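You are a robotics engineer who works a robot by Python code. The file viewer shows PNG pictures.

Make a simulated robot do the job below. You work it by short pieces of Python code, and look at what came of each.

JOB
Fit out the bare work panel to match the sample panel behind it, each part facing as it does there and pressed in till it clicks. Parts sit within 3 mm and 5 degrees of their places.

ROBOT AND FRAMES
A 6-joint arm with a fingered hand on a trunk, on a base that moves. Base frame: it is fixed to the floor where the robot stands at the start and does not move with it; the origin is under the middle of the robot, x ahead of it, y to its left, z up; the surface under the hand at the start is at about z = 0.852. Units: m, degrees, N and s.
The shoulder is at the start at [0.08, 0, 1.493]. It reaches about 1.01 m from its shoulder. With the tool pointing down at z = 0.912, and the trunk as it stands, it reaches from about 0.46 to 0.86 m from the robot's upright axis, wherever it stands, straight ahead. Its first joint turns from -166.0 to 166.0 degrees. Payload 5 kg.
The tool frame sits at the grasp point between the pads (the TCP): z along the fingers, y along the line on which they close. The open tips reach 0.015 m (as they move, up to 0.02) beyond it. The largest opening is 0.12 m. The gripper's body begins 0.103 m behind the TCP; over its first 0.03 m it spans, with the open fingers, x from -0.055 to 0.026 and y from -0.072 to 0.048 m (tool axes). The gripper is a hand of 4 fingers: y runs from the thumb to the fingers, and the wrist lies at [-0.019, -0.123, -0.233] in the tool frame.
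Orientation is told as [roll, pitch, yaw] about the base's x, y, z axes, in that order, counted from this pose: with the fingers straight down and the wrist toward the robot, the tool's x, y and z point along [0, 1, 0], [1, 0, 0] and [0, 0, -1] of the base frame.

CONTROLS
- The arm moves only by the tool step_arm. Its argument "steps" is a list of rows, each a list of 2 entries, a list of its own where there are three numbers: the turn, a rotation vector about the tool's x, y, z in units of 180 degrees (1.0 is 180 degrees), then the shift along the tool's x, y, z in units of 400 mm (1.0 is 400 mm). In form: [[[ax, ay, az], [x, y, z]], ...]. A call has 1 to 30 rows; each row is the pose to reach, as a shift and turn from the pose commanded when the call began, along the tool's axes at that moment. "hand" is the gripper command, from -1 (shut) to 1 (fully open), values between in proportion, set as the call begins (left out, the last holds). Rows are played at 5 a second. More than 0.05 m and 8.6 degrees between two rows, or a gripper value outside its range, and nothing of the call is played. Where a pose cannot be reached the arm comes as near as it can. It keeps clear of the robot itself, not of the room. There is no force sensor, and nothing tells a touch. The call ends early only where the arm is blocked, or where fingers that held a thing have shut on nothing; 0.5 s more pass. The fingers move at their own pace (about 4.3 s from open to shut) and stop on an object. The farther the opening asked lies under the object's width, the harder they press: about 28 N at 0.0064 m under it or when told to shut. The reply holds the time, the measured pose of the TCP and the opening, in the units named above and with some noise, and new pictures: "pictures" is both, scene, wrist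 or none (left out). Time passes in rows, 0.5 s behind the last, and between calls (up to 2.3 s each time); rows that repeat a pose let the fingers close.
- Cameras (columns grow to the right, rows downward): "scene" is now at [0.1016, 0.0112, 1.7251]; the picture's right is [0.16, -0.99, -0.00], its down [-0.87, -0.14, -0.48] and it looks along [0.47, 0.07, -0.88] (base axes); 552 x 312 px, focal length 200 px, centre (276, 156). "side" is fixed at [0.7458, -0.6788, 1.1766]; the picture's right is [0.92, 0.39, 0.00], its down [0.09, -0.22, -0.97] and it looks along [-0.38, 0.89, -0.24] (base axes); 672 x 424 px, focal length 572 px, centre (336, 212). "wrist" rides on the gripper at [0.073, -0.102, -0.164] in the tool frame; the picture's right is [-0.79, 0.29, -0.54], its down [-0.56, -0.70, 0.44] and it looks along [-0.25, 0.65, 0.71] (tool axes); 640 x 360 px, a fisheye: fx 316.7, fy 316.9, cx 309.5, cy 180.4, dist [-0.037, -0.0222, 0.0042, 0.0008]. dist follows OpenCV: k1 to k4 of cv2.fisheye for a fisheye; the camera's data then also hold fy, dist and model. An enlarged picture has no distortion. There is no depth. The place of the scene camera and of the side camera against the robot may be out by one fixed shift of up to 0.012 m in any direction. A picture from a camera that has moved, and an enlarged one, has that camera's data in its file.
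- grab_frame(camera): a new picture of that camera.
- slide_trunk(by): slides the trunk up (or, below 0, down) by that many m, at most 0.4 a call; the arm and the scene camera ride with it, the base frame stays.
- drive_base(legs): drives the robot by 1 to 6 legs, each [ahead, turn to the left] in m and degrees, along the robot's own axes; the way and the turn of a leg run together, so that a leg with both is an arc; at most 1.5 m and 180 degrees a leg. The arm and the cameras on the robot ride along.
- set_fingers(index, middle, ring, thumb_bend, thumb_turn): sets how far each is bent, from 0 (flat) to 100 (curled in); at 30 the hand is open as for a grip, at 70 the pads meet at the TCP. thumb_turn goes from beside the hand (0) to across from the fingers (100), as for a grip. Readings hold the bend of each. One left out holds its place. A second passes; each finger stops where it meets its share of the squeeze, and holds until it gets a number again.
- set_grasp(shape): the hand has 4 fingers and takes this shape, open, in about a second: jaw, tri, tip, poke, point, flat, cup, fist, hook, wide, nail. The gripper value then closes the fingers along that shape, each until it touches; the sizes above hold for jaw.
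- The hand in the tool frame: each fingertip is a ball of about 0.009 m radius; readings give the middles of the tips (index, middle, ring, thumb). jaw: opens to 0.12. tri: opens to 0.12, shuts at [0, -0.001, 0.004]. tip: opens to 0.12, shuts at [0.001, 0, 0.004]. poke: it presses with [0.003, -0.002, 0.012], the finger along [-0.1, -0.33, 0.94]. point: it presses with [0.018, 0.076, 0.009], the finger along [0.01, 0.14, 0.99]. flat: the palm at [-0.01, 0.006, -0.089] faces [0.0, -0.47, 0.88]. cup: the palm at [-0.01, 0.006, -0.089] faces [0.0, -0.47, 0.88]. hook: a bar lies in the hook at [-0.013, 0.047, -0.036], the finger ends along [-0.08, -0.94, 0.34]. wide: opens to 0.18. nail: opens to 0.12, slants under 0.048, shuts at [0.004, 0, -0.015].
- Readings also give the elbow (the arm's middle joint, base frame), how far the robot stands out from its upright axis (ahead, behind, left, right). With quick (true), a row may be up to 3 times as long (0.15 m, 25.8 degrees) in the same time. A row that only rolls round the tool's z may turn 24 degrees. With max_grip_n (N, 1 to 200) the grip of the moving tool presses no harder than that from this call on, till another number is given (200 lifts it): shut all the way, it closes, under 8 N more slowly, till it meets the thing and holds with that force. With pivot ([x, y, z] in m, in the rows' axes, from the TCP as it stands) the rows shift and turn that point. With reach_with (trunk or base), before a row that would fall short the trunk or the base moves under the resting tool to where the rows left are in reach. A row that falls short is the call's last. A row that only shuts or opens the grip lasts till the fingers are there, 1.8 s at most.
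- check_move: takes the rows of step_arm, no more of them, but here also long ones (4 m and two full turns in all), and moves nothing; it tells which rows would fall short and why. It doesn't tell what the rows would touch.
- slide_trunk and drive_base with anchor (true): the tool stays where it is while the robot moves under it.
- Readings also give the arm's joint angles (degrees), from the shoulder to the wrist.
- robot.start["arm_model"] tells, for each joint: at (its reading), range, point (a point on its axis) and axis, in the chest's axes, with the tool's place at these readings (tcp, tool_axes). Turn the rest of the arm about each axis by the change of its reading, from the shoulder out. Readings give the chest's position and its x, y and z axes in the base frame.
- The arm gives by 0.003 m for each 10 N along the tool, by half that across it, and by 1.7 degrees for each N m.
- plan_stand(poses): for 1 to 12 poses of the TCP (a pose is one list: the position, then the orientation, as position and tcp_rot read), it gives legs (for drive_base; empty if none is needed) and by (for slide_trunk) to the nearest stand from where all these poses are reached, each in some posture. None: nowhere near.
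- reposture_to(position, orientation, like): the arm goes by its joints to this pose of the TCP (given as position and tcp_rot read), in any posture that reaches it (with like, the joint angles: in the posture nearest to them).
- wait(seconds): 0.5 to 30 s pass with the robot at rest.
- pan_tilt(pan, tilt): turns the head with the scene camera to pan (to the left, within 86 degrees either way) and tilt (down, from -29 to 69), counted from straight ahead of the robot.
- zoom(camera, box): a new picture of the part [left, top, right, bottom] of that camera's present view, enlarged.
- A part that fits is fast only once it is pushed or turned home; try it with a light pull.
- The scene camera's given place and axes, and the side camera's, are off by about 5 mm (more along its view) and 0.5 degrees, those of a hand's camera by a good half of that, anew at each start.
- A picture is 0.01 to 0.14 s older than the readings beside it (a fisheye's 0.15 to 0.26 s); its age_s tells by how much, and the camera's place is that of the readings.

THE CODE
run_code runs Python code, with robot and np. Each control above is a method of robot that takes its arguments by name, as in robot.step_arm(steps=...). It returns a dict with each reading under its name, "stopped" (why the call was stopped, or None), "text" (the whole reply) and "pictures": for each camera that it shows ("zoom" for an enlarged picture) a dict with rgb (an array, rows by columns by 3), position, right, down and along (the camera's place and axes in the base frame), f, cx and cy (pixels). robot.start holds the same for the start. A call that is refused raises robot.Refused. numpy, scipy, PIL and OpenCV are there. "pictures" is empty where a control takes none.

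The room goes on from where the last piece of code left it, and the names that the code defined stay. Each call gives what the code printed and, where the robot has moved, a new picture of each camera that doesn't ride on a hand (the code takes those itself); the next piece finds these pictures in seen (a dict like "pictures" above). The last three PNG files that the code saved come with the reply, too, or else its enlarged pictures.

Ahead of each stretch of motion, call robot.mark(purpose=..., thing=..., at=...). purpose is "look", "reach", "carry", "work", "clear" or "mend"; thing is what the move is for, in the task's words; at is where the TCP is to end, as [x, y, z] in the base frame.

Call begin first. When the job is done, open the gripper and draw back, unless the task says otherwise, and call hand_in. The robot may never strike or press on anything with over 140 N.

Request:
begin()

```text
The code runs in /workdir/runs/start0.
t: 0.0
position: [0.7077, -0.0993, 1.1373]
tcp_rot: [0.1, 0.0, 0.1]
finger_gap: 0.1193
shape: jaw
bend: [30.0, 30.0, 30.0, 30.0, 97.0]
fingertips: [[0.0078, 0.0687, 0.0044], [-0.014, 0.069, 0.0047], [-0.036, 0.0684, -0.0007], [0.0002, -0.0686, 0.0016]]
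joint angles: [13.2, 31.2, 0.0, 102.0, 8.0, -96.9, -9.7]
elbow: [0.3154, -0.058, 1.161]
trunk travel left (down, up): [-0.772, 0.068]
robot x, y, heading: [0.0017, -0.0, 0.1]
stands out: [0.8, 0.296, 0.338, 0.338]
chest position: [0.0004, -0.0002, 1.4925]
chest axes: [[1.0, 0.0, -0.0001], [0.0, 1.0, 0.0], [0.0001, 0.0, 1.0]]
head pan, tilt: [9.0, 61.5]
at 0 s; pictures: scene, side
```

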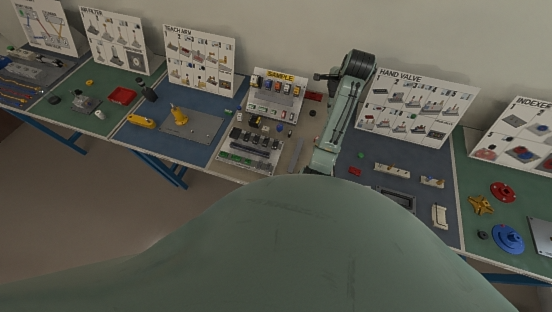

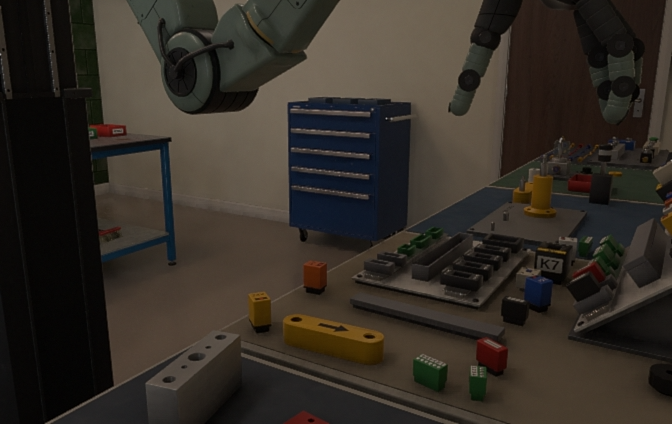

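```python
from PIL import Image
import json
print(robot.start.keys())
print(robot.start['arm_model'])
for k,v in robot.start['pictures'].items():
    print(k,{a:b for a,b in v.items() if a!='rgb'})
def save(p,name):
    Image.fromarray(np.array(p['rgb']).astype(np.uint8)).save(name)
z1=robot.zoom(camera='scene',box=[205,60,345,190])['pictures']['zoom']
print({a:b for a,b in z1.items() if a!='rgb'}, z1['rgb'].shape)
save(z1,'a.png')
z2=robot.zoom(camera='scene',box=[235,65,327,127])['pictures']['zoom']
save(z2,'b.png')
z3=robot.zoom(camera='scene',box=[210,110,302,180])['pictures']['zoom']
save(z3,'c.png')
```

```text
dict_keys(['stopped', 'text', 't', 'position', 'tcp_rot', 'finger_gap', 'shape', 'bend', 'fingertips', 'joint angles', 'elbow', 'trunk travel left (down, up)', 'robot x, y, heading', 'stands out', 'chest position', 'chest axes', 'head pan, tilt', 'pictures', 'arm_model'])
{'at': [13.23, 31.23, 0.0, 101.97, 7.97, -96.87, -9.68], 'range': [[-164.0, 164.0], [-66.0, 124.0], [0.0, 0.0], [2.0, 147.0], [-164.0, 164.0], [-115.0, 115.0], [-172.0, 172.0]], 'point': [[0.0798, 0.0001, 0.1051], [0.0799, 0.0001, 0.0001], [0.1415, -0.0144, -0.1044], [0.3176, -0.0559, -0.3279], [0.4206, -0.0801, -0.2817], [0.5845, -0.1186, -0.1235], [0.6267, -0.1186, -0.1794]], 'axis': [[0.0001, 0.0, -1.0], [-0.2289, -0.9734, 0.0], [0.0, 0.0, 0.0], [-0.2289, -0.9734, 0.0], [0.7095, -0.1669, 0.6846], [-0.1343, -0.9858, -0.101], [0.6019, -0.0002, -0.7985]], 'slides': [False, False, False, False, False, False, False], 'tcp': [0.7075, -0.0992, -0.3564], 'tool_axes': [[0.0001, 1.0, -0.0002], [1.0, -0.0001, 0.0002], [0.0002, -0.0002, -1.0]]}
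scene {'position': array([0.1016, 0.0112, 1.7251]), 'right': array([ 1.557e-01, -9.878e-01, -1.000e-04]), 'down': array([-0.8685, -0.1368, -0.4764]), 'along': array([ 0.4706,  0.0742, -0.8792]), 'f': 200.0, 'cx': 276.0, 'cy': 156.0, 'age_s': 0.022}
wrist {'position': array([ 0.606 , -0.0252,  1.2999]), 'right': array([ 0.2877, -0.7898,  0.5418]), 'down': array([-0.6997, -0.5596, -0.4442]), 'along': array([ 0.654 , -0.2512, -0.7136]), 'f': 316.7, 'cx': 309.5, 'cy': 180.4, 'fy': 316.9, 'dist': array([-0.037 , -0.0222,  0.0042,  0.0008]), 'model': 'fisheye', 'age_s': 0.193}
side {'position': array([ 0.7458, -0.6788,  1.1766]), 'right': array([0.9217, 0.3879, 0.    ]), 'down': array([ 0.0943, -0.2241, -0.97  ]), 'along': array([-0.3762,  0.894 , -0.2432]), 'f': 571.6, 'cx': 336.0, 'cy': 212.0, 'age_s': 0.03}
{'position': array([0.1016, 0.0112, 1.7251]), 'right': array([ 1.557e-01, -9.878e-01, -1.000e-04]), 'down': array([-0.8685, -0.1368, -0.4764]), 'along': array([ 0.4706,  0.0742, -0.8792]), 'f': 479.9, 'cx': 278.4, 'cy': 230.4, 'age_s': 0.022} (312, 552, 3)
at 0 s; pictures: a.png, b.png, c.png
```

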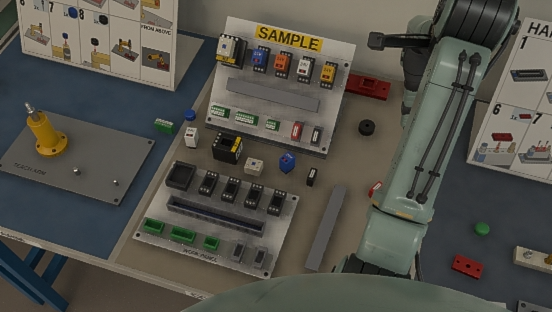

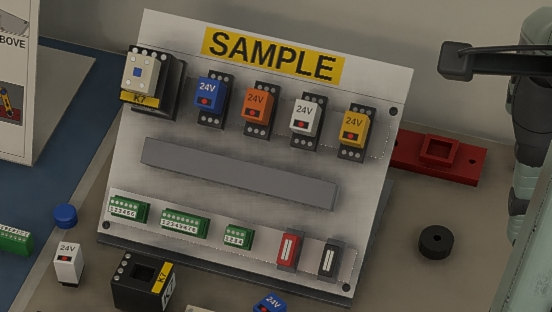

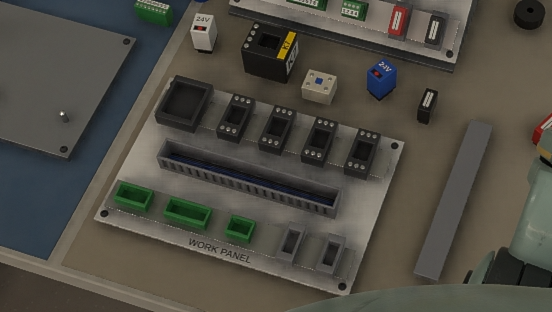

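```python
def Z(cam,box,name=None,scale=2):
    p=robot.zoom(camera=cam,box=box)['pictures']['zoom']
    if name:
        im=Image.fromarray(np.array(p['rgb']).astype(np.uint8))
        if scale!=1: im=im.resize((im.width*scale,im.height*scale),Image.LANCZOS)
        im.save(name)
    return p
s1=Z('scene',[250,68,286,94],'a.png')
s2=Z('scene',[272,72,308,98],'b.png')
s3=Z('scene',[248,92,302,122],'c.png')
print({a:b for a,b in s1.items() if a!='rgb'})
```

```text
{'position': array([0.1016, 0.0112, 1.7251]), 'right': array([ 1.557e-01, -9.878e-01, -1.000e-04]), 'down': array([-0.8685, -0.1368, -0.4764]), 'along': array([ 0.4706,  0.0742, -0.8792]), 'f': 2399.5, 'cx': 372.0, 'cy': 1056.0, 'age_s': 0.022}
at 0 s; pictures: a.png, b.png, c.png
```

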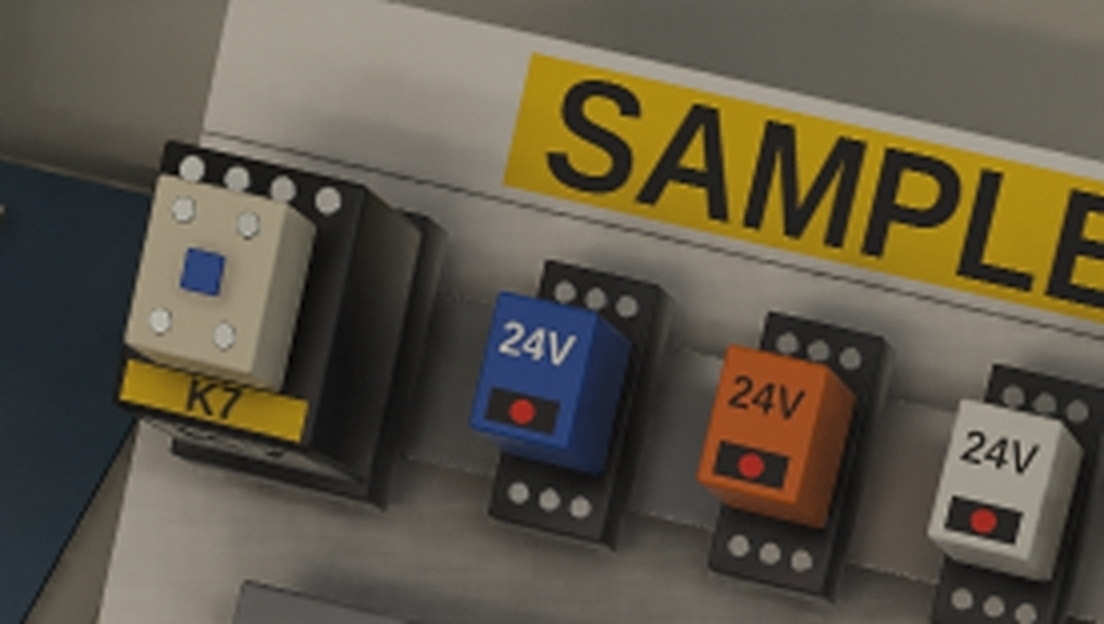

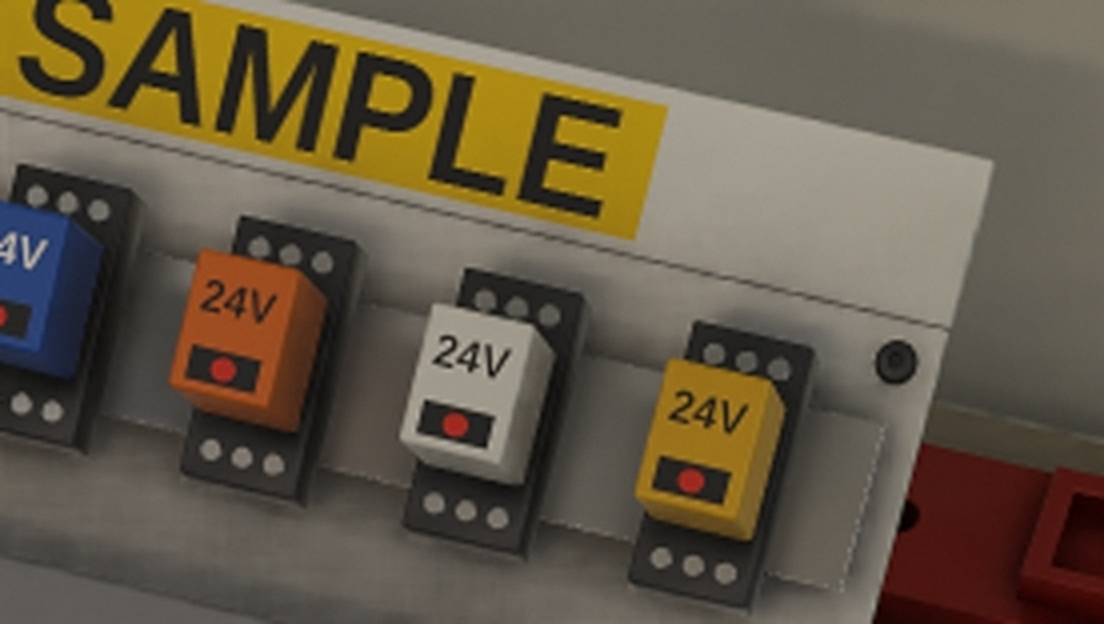

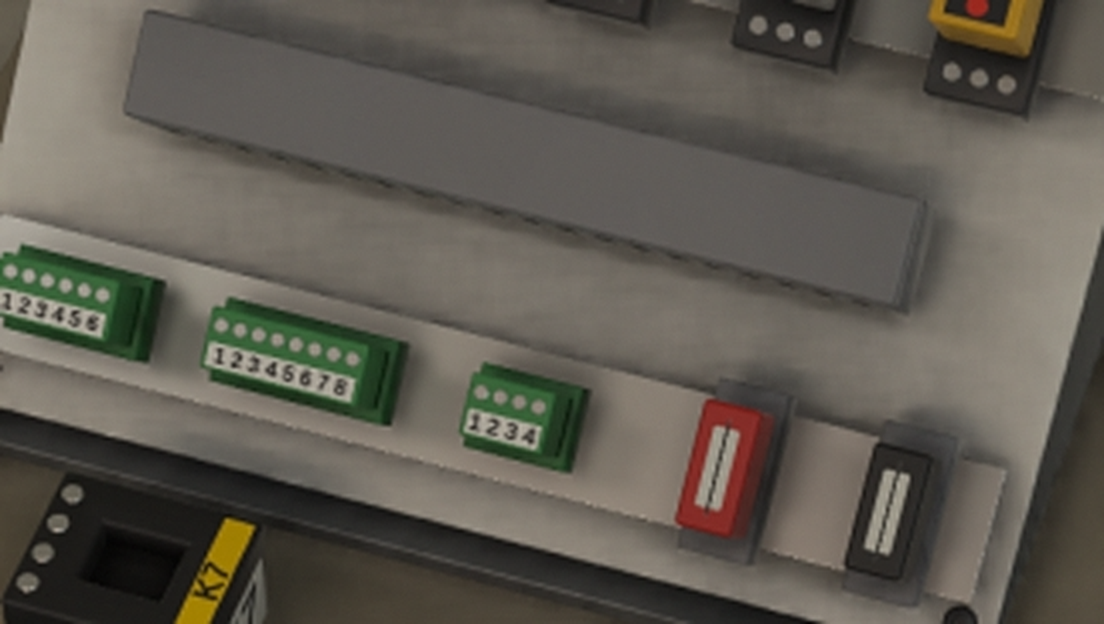

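```python
d1=Z('side',[230,200,672,424],'a.png')
w=robot.grab_frame(camera='wrist')['pictures']['wrist']
Image.fromarray(w['rgb']).resize((1280,720),Image.LANCZOS).save('b.png')
d2=Z('scene',[270,110,380,190],'c.png')
```

```text
at 0 s; pictures: a.png, b.png, c.png
```

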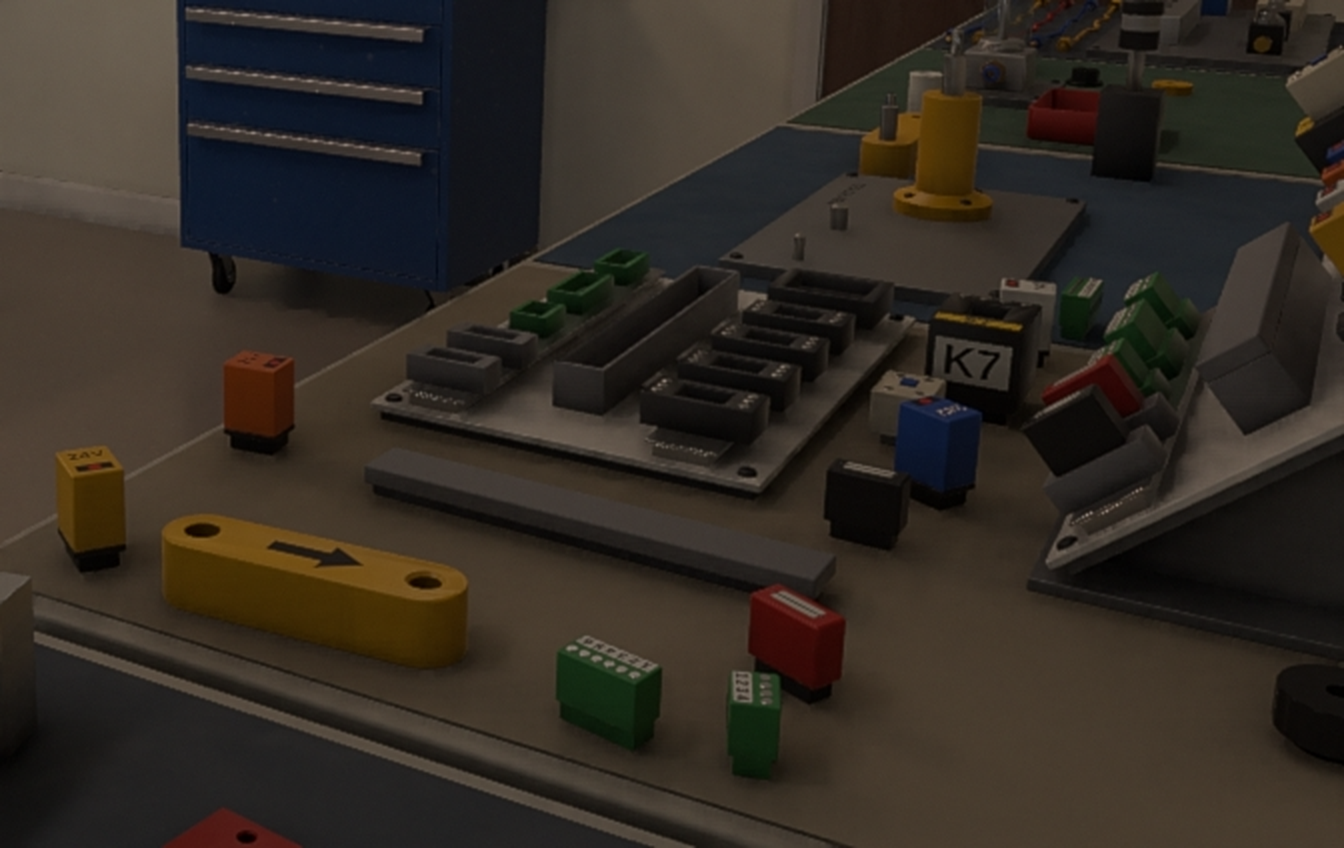

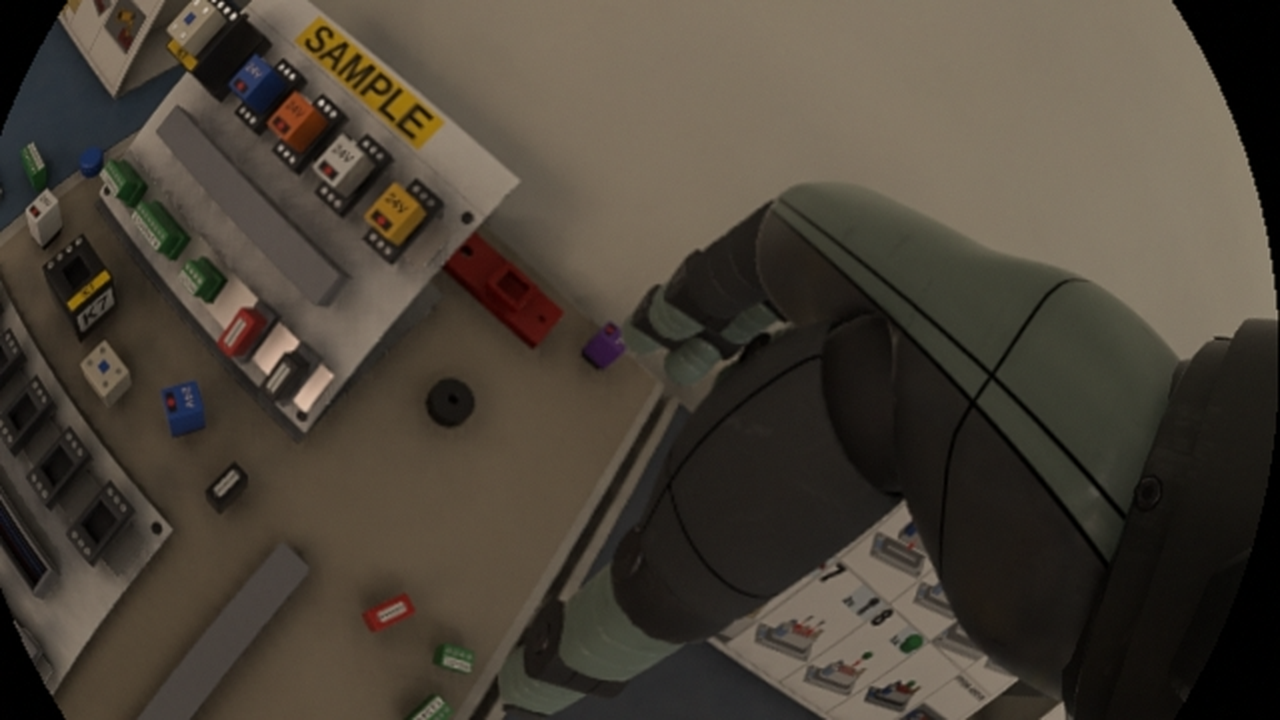

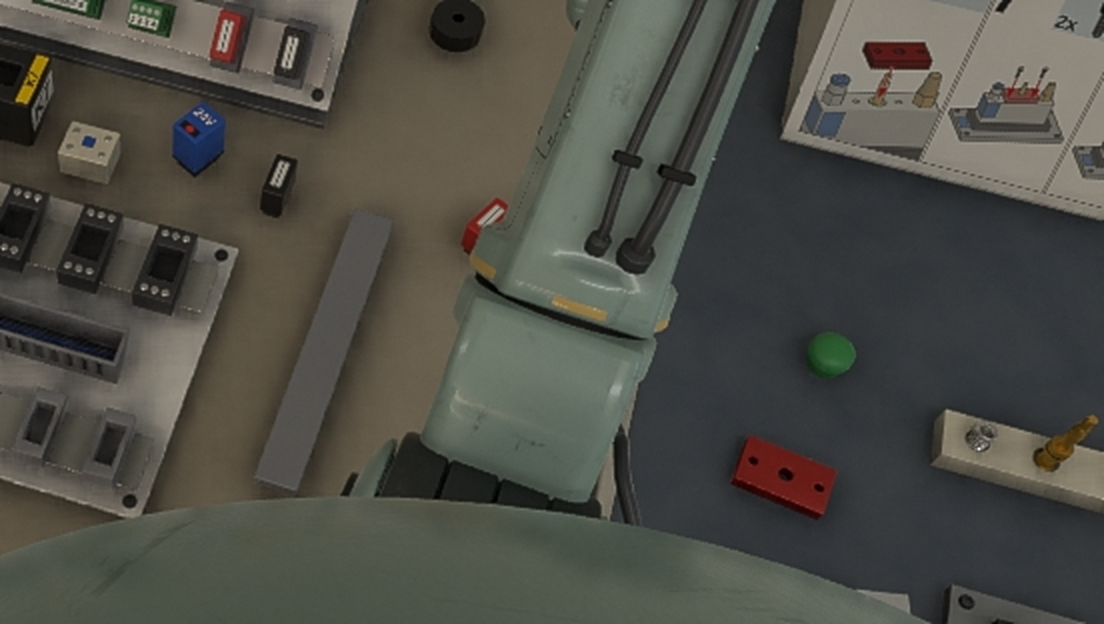

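```python
import pickle, cv2
from scipy.spatial.transform import Rotation as Rot
from scipy.optimize import least_squares
P={}
def show(p,name,scale=2,gamma=0.75,grid=False):
    a=np.array(p['rgb']).astype(np.float32)/255
    a=(a**gamma*255).astype(np.uint8)
    im=Image.fromarray(a)
    if scale!=1: im=im.resize((int(im.width*scale),int(im.height*scale)),Image.BICUBIC)
    im.save(name)
def Z(cam,box,key,name=None,scale=2,gamma=0.75):
    p=robot.zoom(camera=cam,box=[float(b) for b in box])['pictures']['zoom']
    p['cam']=cam
    P[key]=p
    if name: show(p,name,scale,gamma)
    return p
Z('scene',[222,122,268,148],'s0a','a.png')
Z('scene',[250,126,296,152],'s0b','b.png')
Z('scene',[212,144,258,170],'s0c','c.png')
Z('scene',[244,152,290,178],'s0d')
for k in P: print(k,P[k]['f'],P[k]['cx'],P[k]['cy'])
```

```text
s0a 2399.5 648.0 408.0
s0b 2399.5 312.0 360.0
s0c 2399.5 768.0 144.0
s0d 2399.5 384.0 48.0
at 0 s; pictures: a.png, b.png, c.png
```

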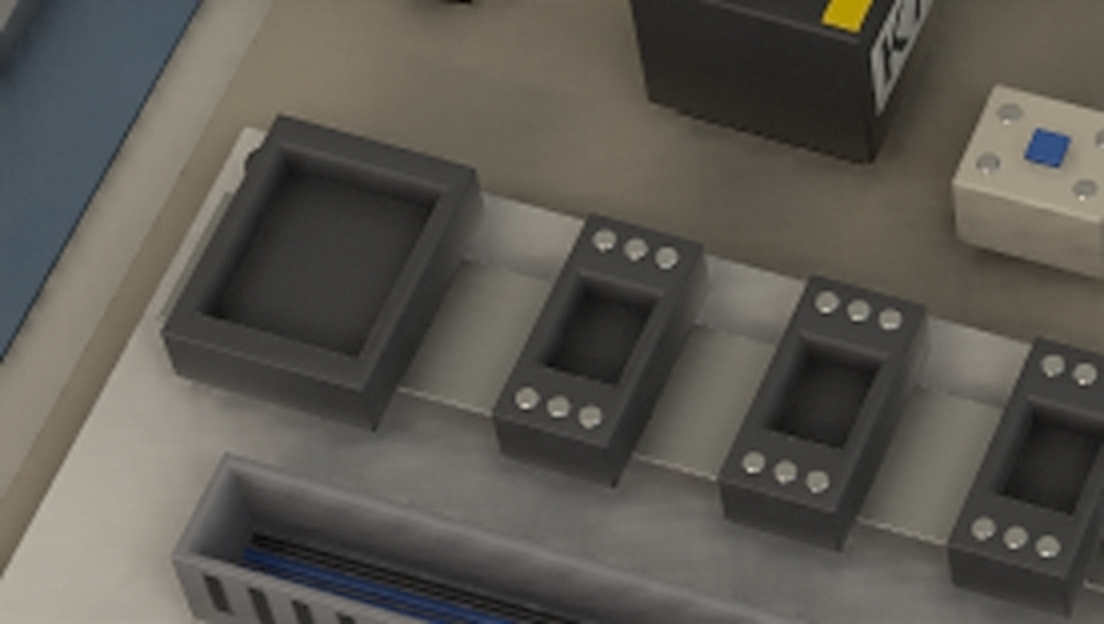

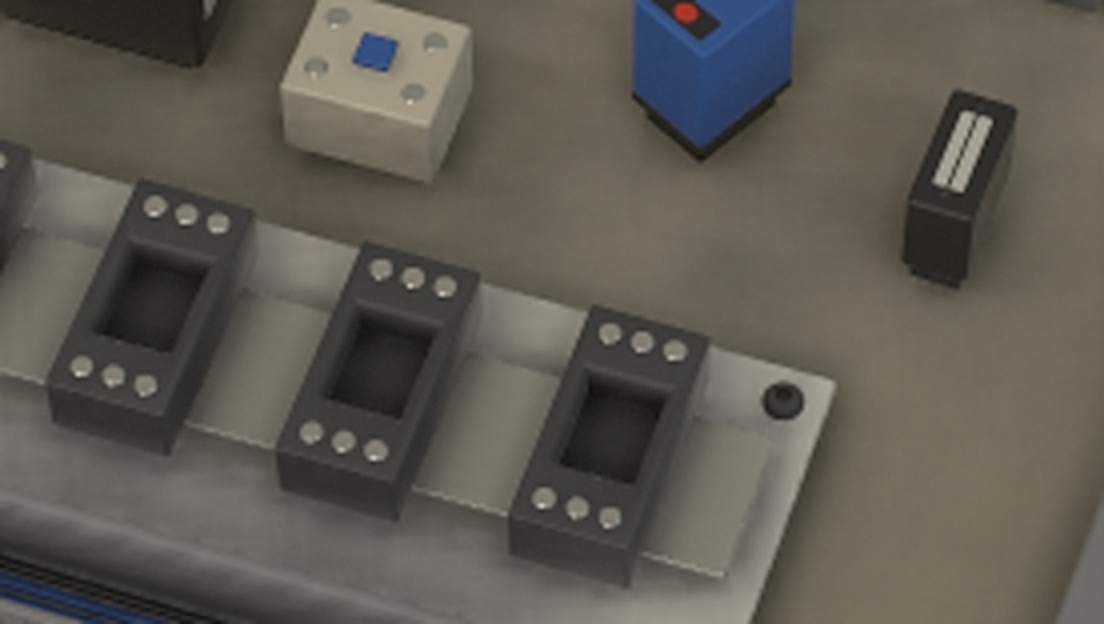

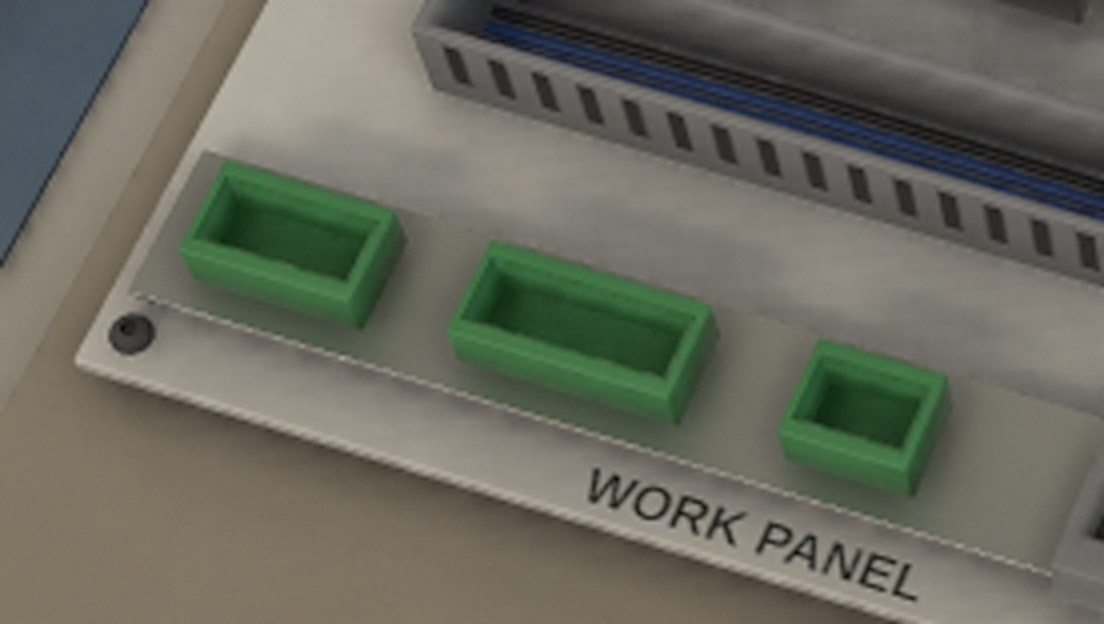

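```python
show(P['s0d'],'a.png')
Z('scene',[220,104,266,130],'s0e','b.png')
Z('scene',[256,112,302,138],'s0f','c.png')
Z('scene',[270,134,316,160],'s0g')
Z('scene',[270,154,316,180],'s0h')
```

```text
at 0 s; pictures: a.png, b.png, c.png
```

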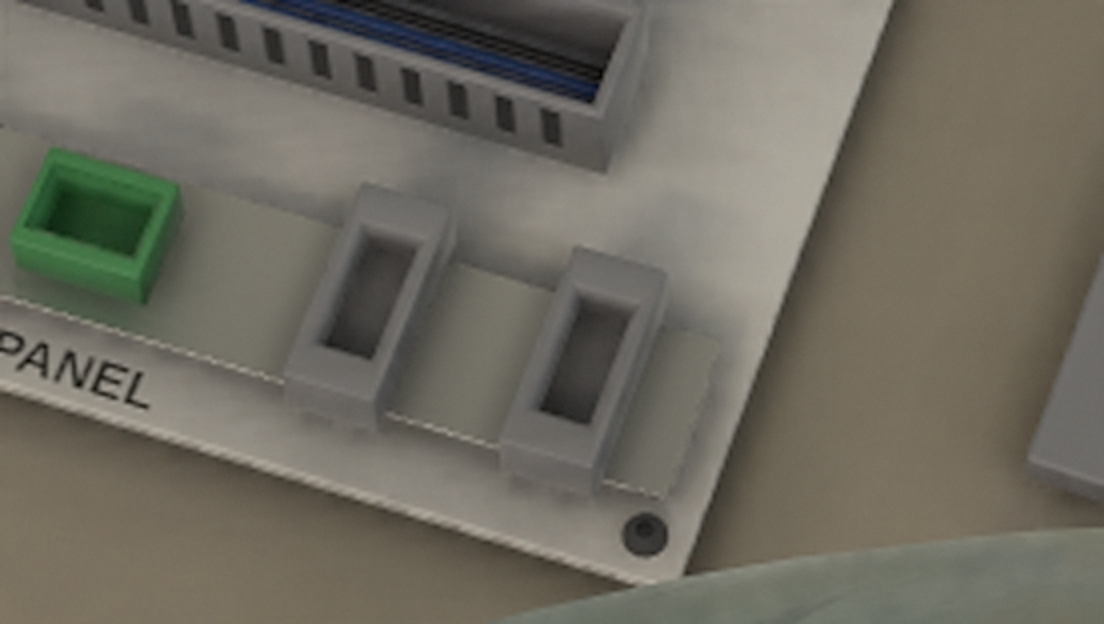

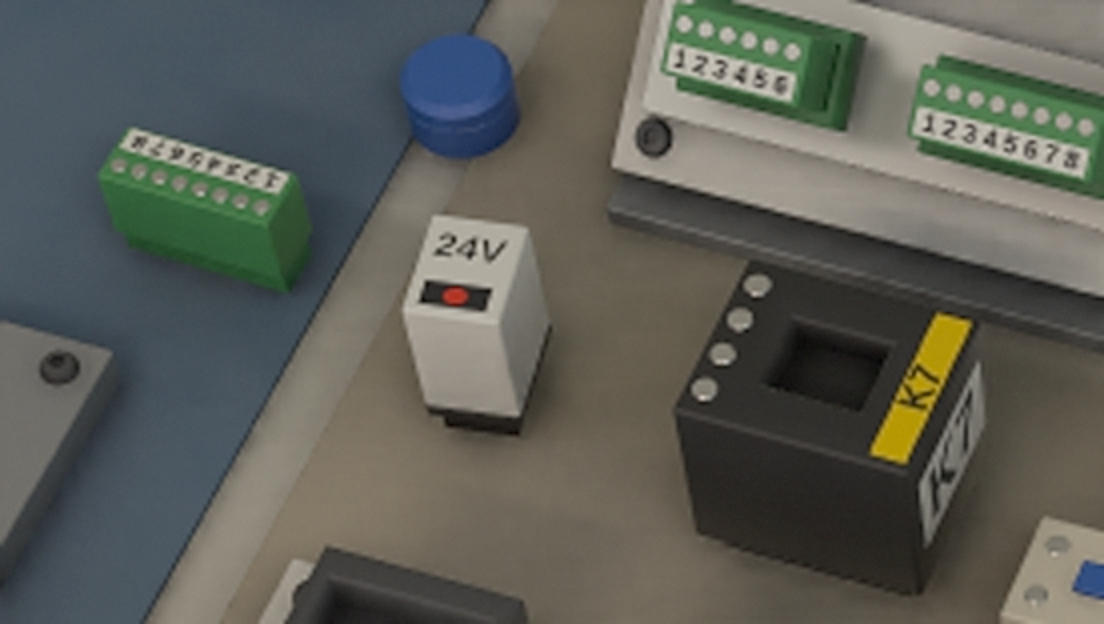

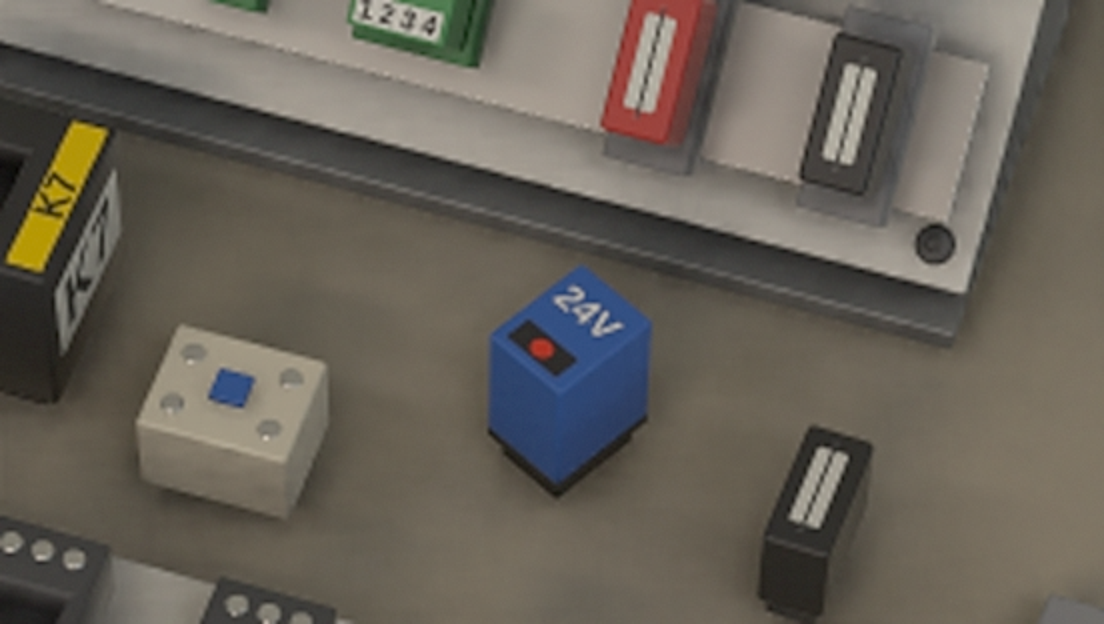

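```python
Z('side',[235,255,347,335],'d0a','a.png',2,0.6)
Z('side',[405,333,517,404],'d0b','b.png',2,0.6)
Z('side',[490,230,602,325],'d0c','c.png',2,0.6)
```

```text
at 0 s; pictures: a.png, b.png, c.png
```

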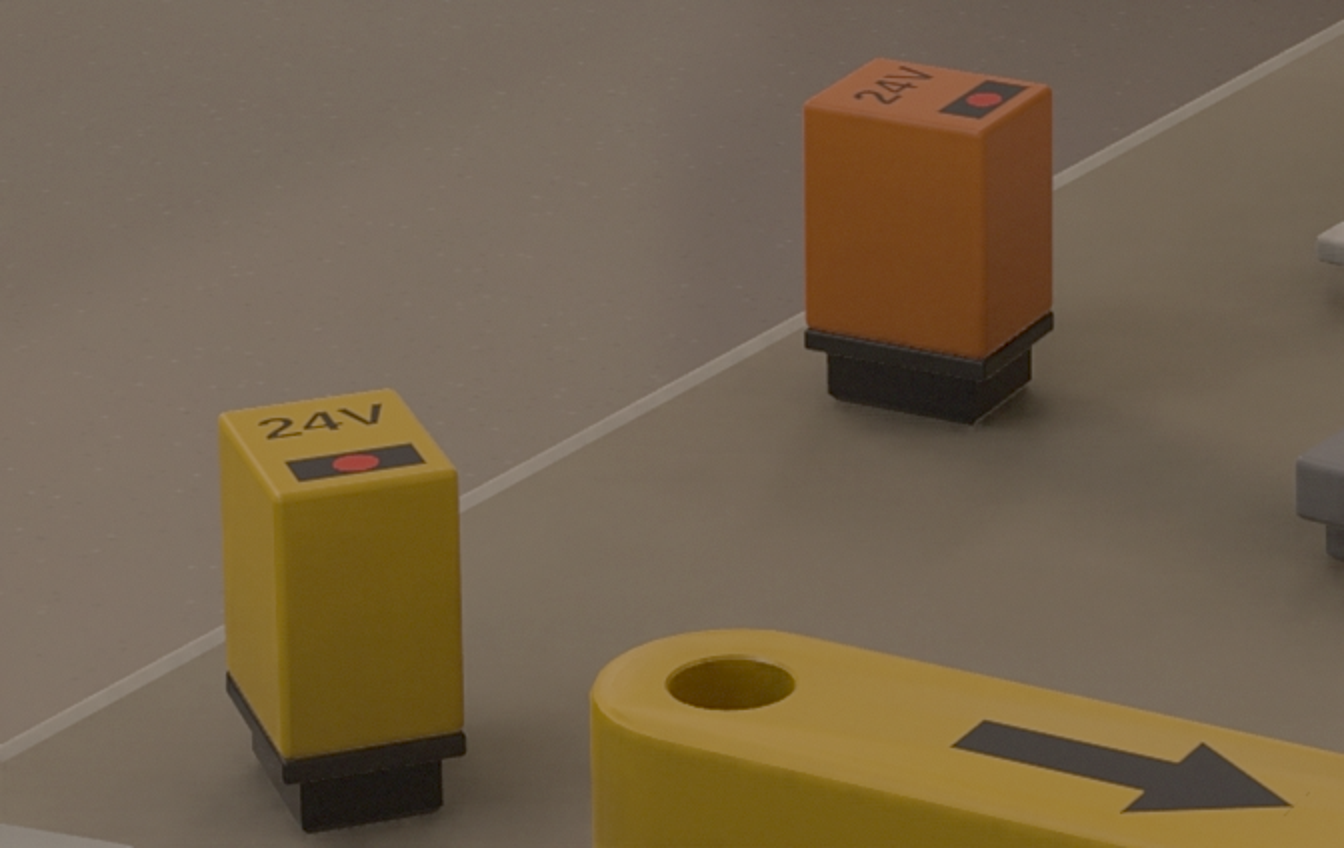

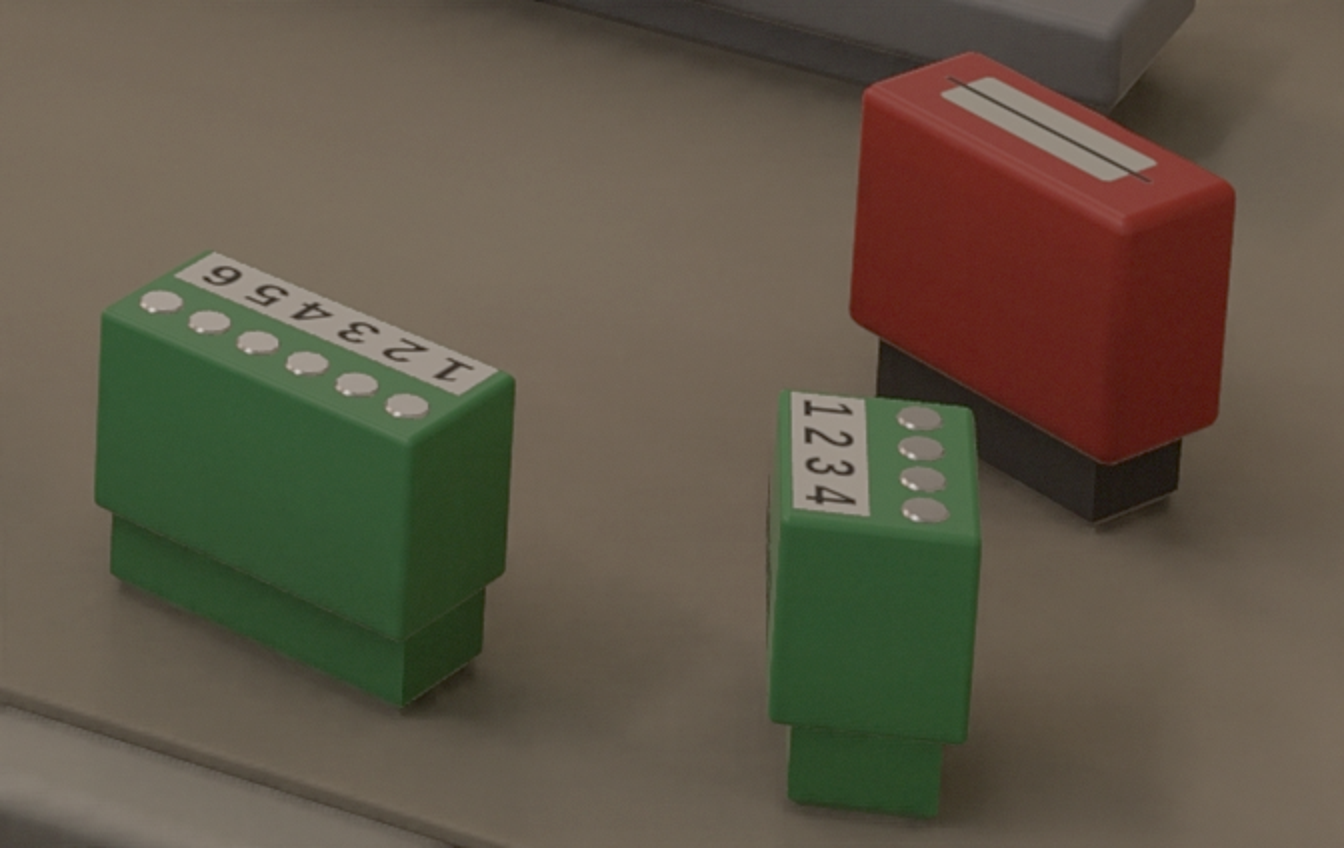

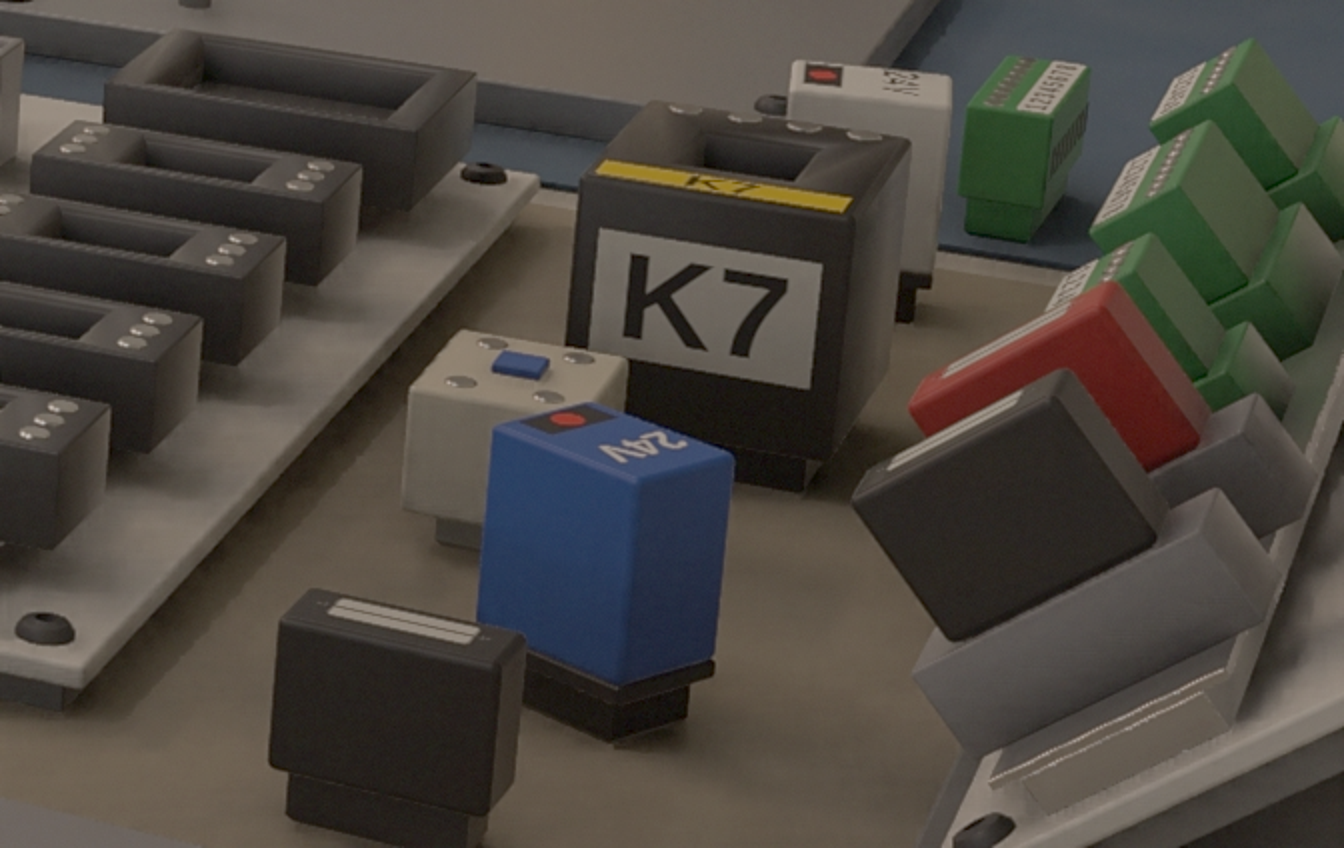

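```python
Z('side',[345,220,457,291],'d0d','a.png',2,0.6)
Z('side',[425,230,545,310],'d0e','b.png',2,0.6)
Z('side',[345,265,515,350],'d0f','c.png',2,0.6)
```

```text
at 0 s; pictures: a.png, b.png, c.png
```

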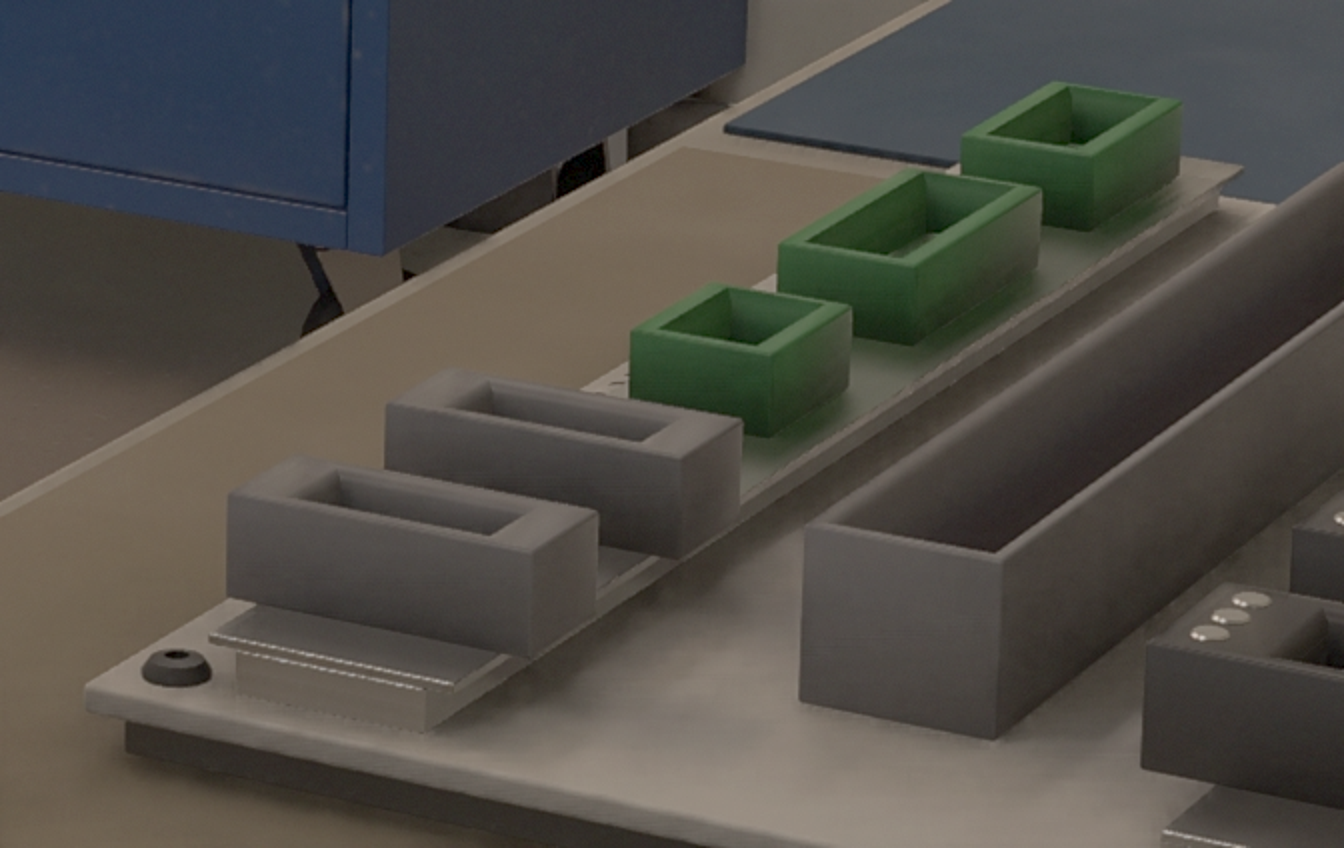

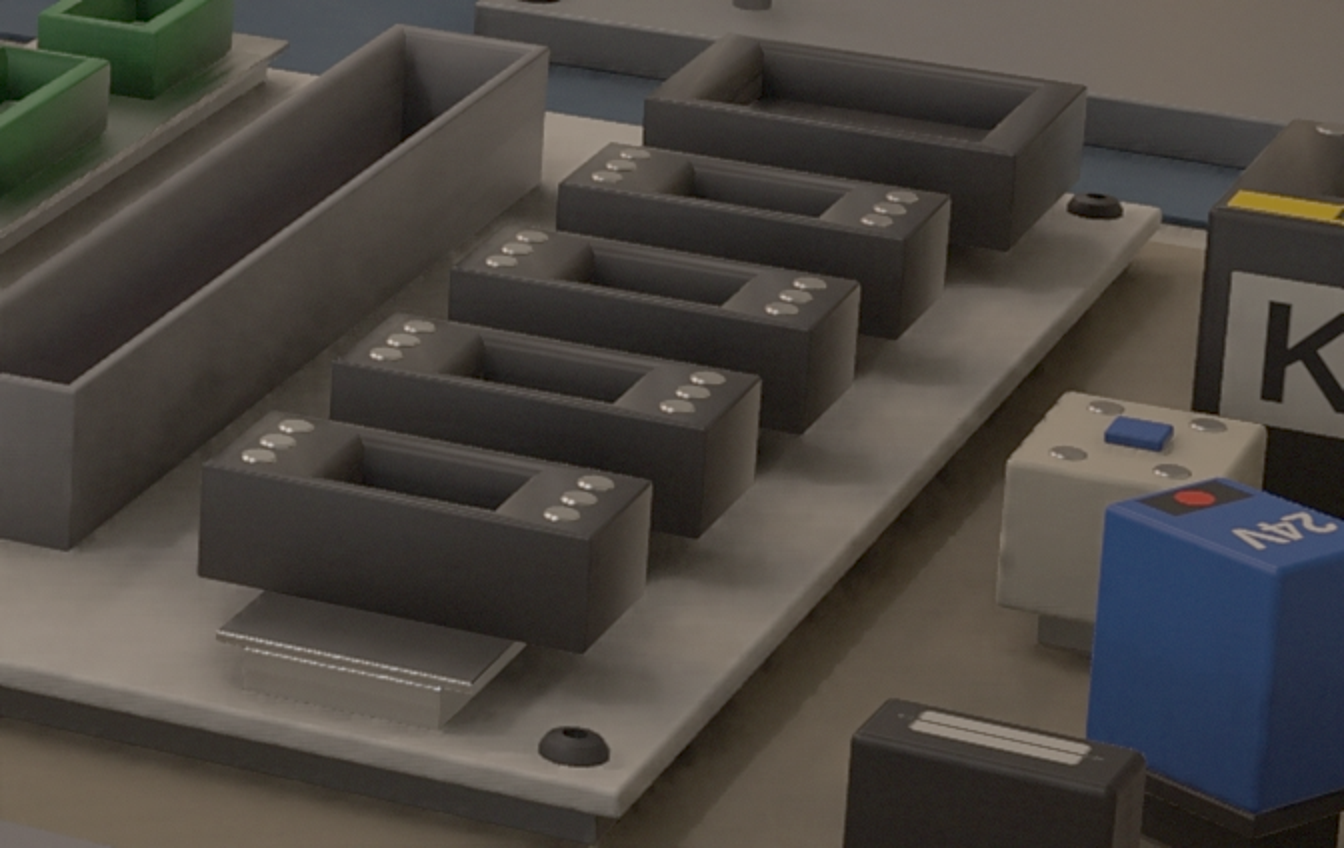

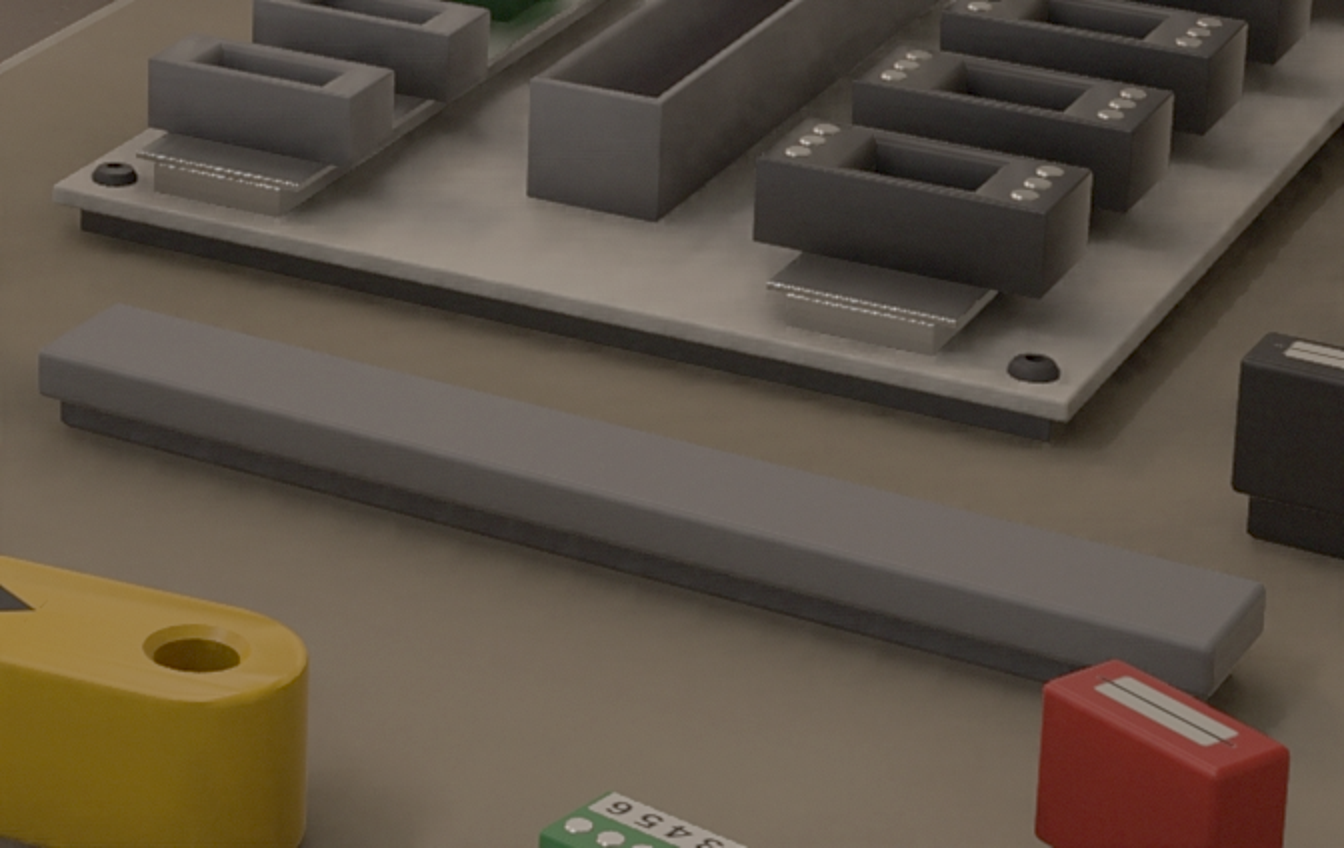

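```python
Z('wrist',[0,160,140,290],'w0a','a.png',2,0.6)
Z('wrist',[130,270,260,360],'w0b','b.png',2,0.6)
Z('wrist',[0,60,130,200],'w0c','c.png',2,0.6)
for k in ['w0a','w0b','w0c']: print({a:b for a,b in P[k].items() if a!='rgb'})
```

```text
{'position': array([ 0.606 , -0.0252,  1.2999]), 'right': array([ 0.2877, -0.7898,  0.5418]), 'down': array([-0.6997, -0.5596, -0.4442]), 'along': array([ 0.654 , -0.2512, -0.7136]), 'f': 484.8, 'cx': 932.2, 'cy': 182.2, 'age_s': 0.193, 'cam': 'wrist'}
{'position': array([ 0.606 , -0.0252,  1.2999]), 'right': array([ 0.2877, -0.7898,  0.5418]), 'down': array([-0.6997, -0.5596, -0.4442]), 'along': array([ 0.654 , -0.2512, -0.7136]), 'f': 1047.9, 'cx': 810.2, 'cy': -239.6, 'age_s': 0.193, 'cam': 'wrist'}
{'position': array([ 0.606 , -0.0252,  1.2999]), 'right': array([ 0.2877, -0.7898,  0.5418]), 'down': array([-0.6997, -0.5596, -0.4442]), 'along': array([ 0.654 , -0.2512, -0.7136]), 'f': 284.1, 'cx': 609.1, 'cy': 609.1, 'age_s': 0.193, 'cam': 'wrist'}
at 0 s; pictures: a.png, b.png, c.png
```

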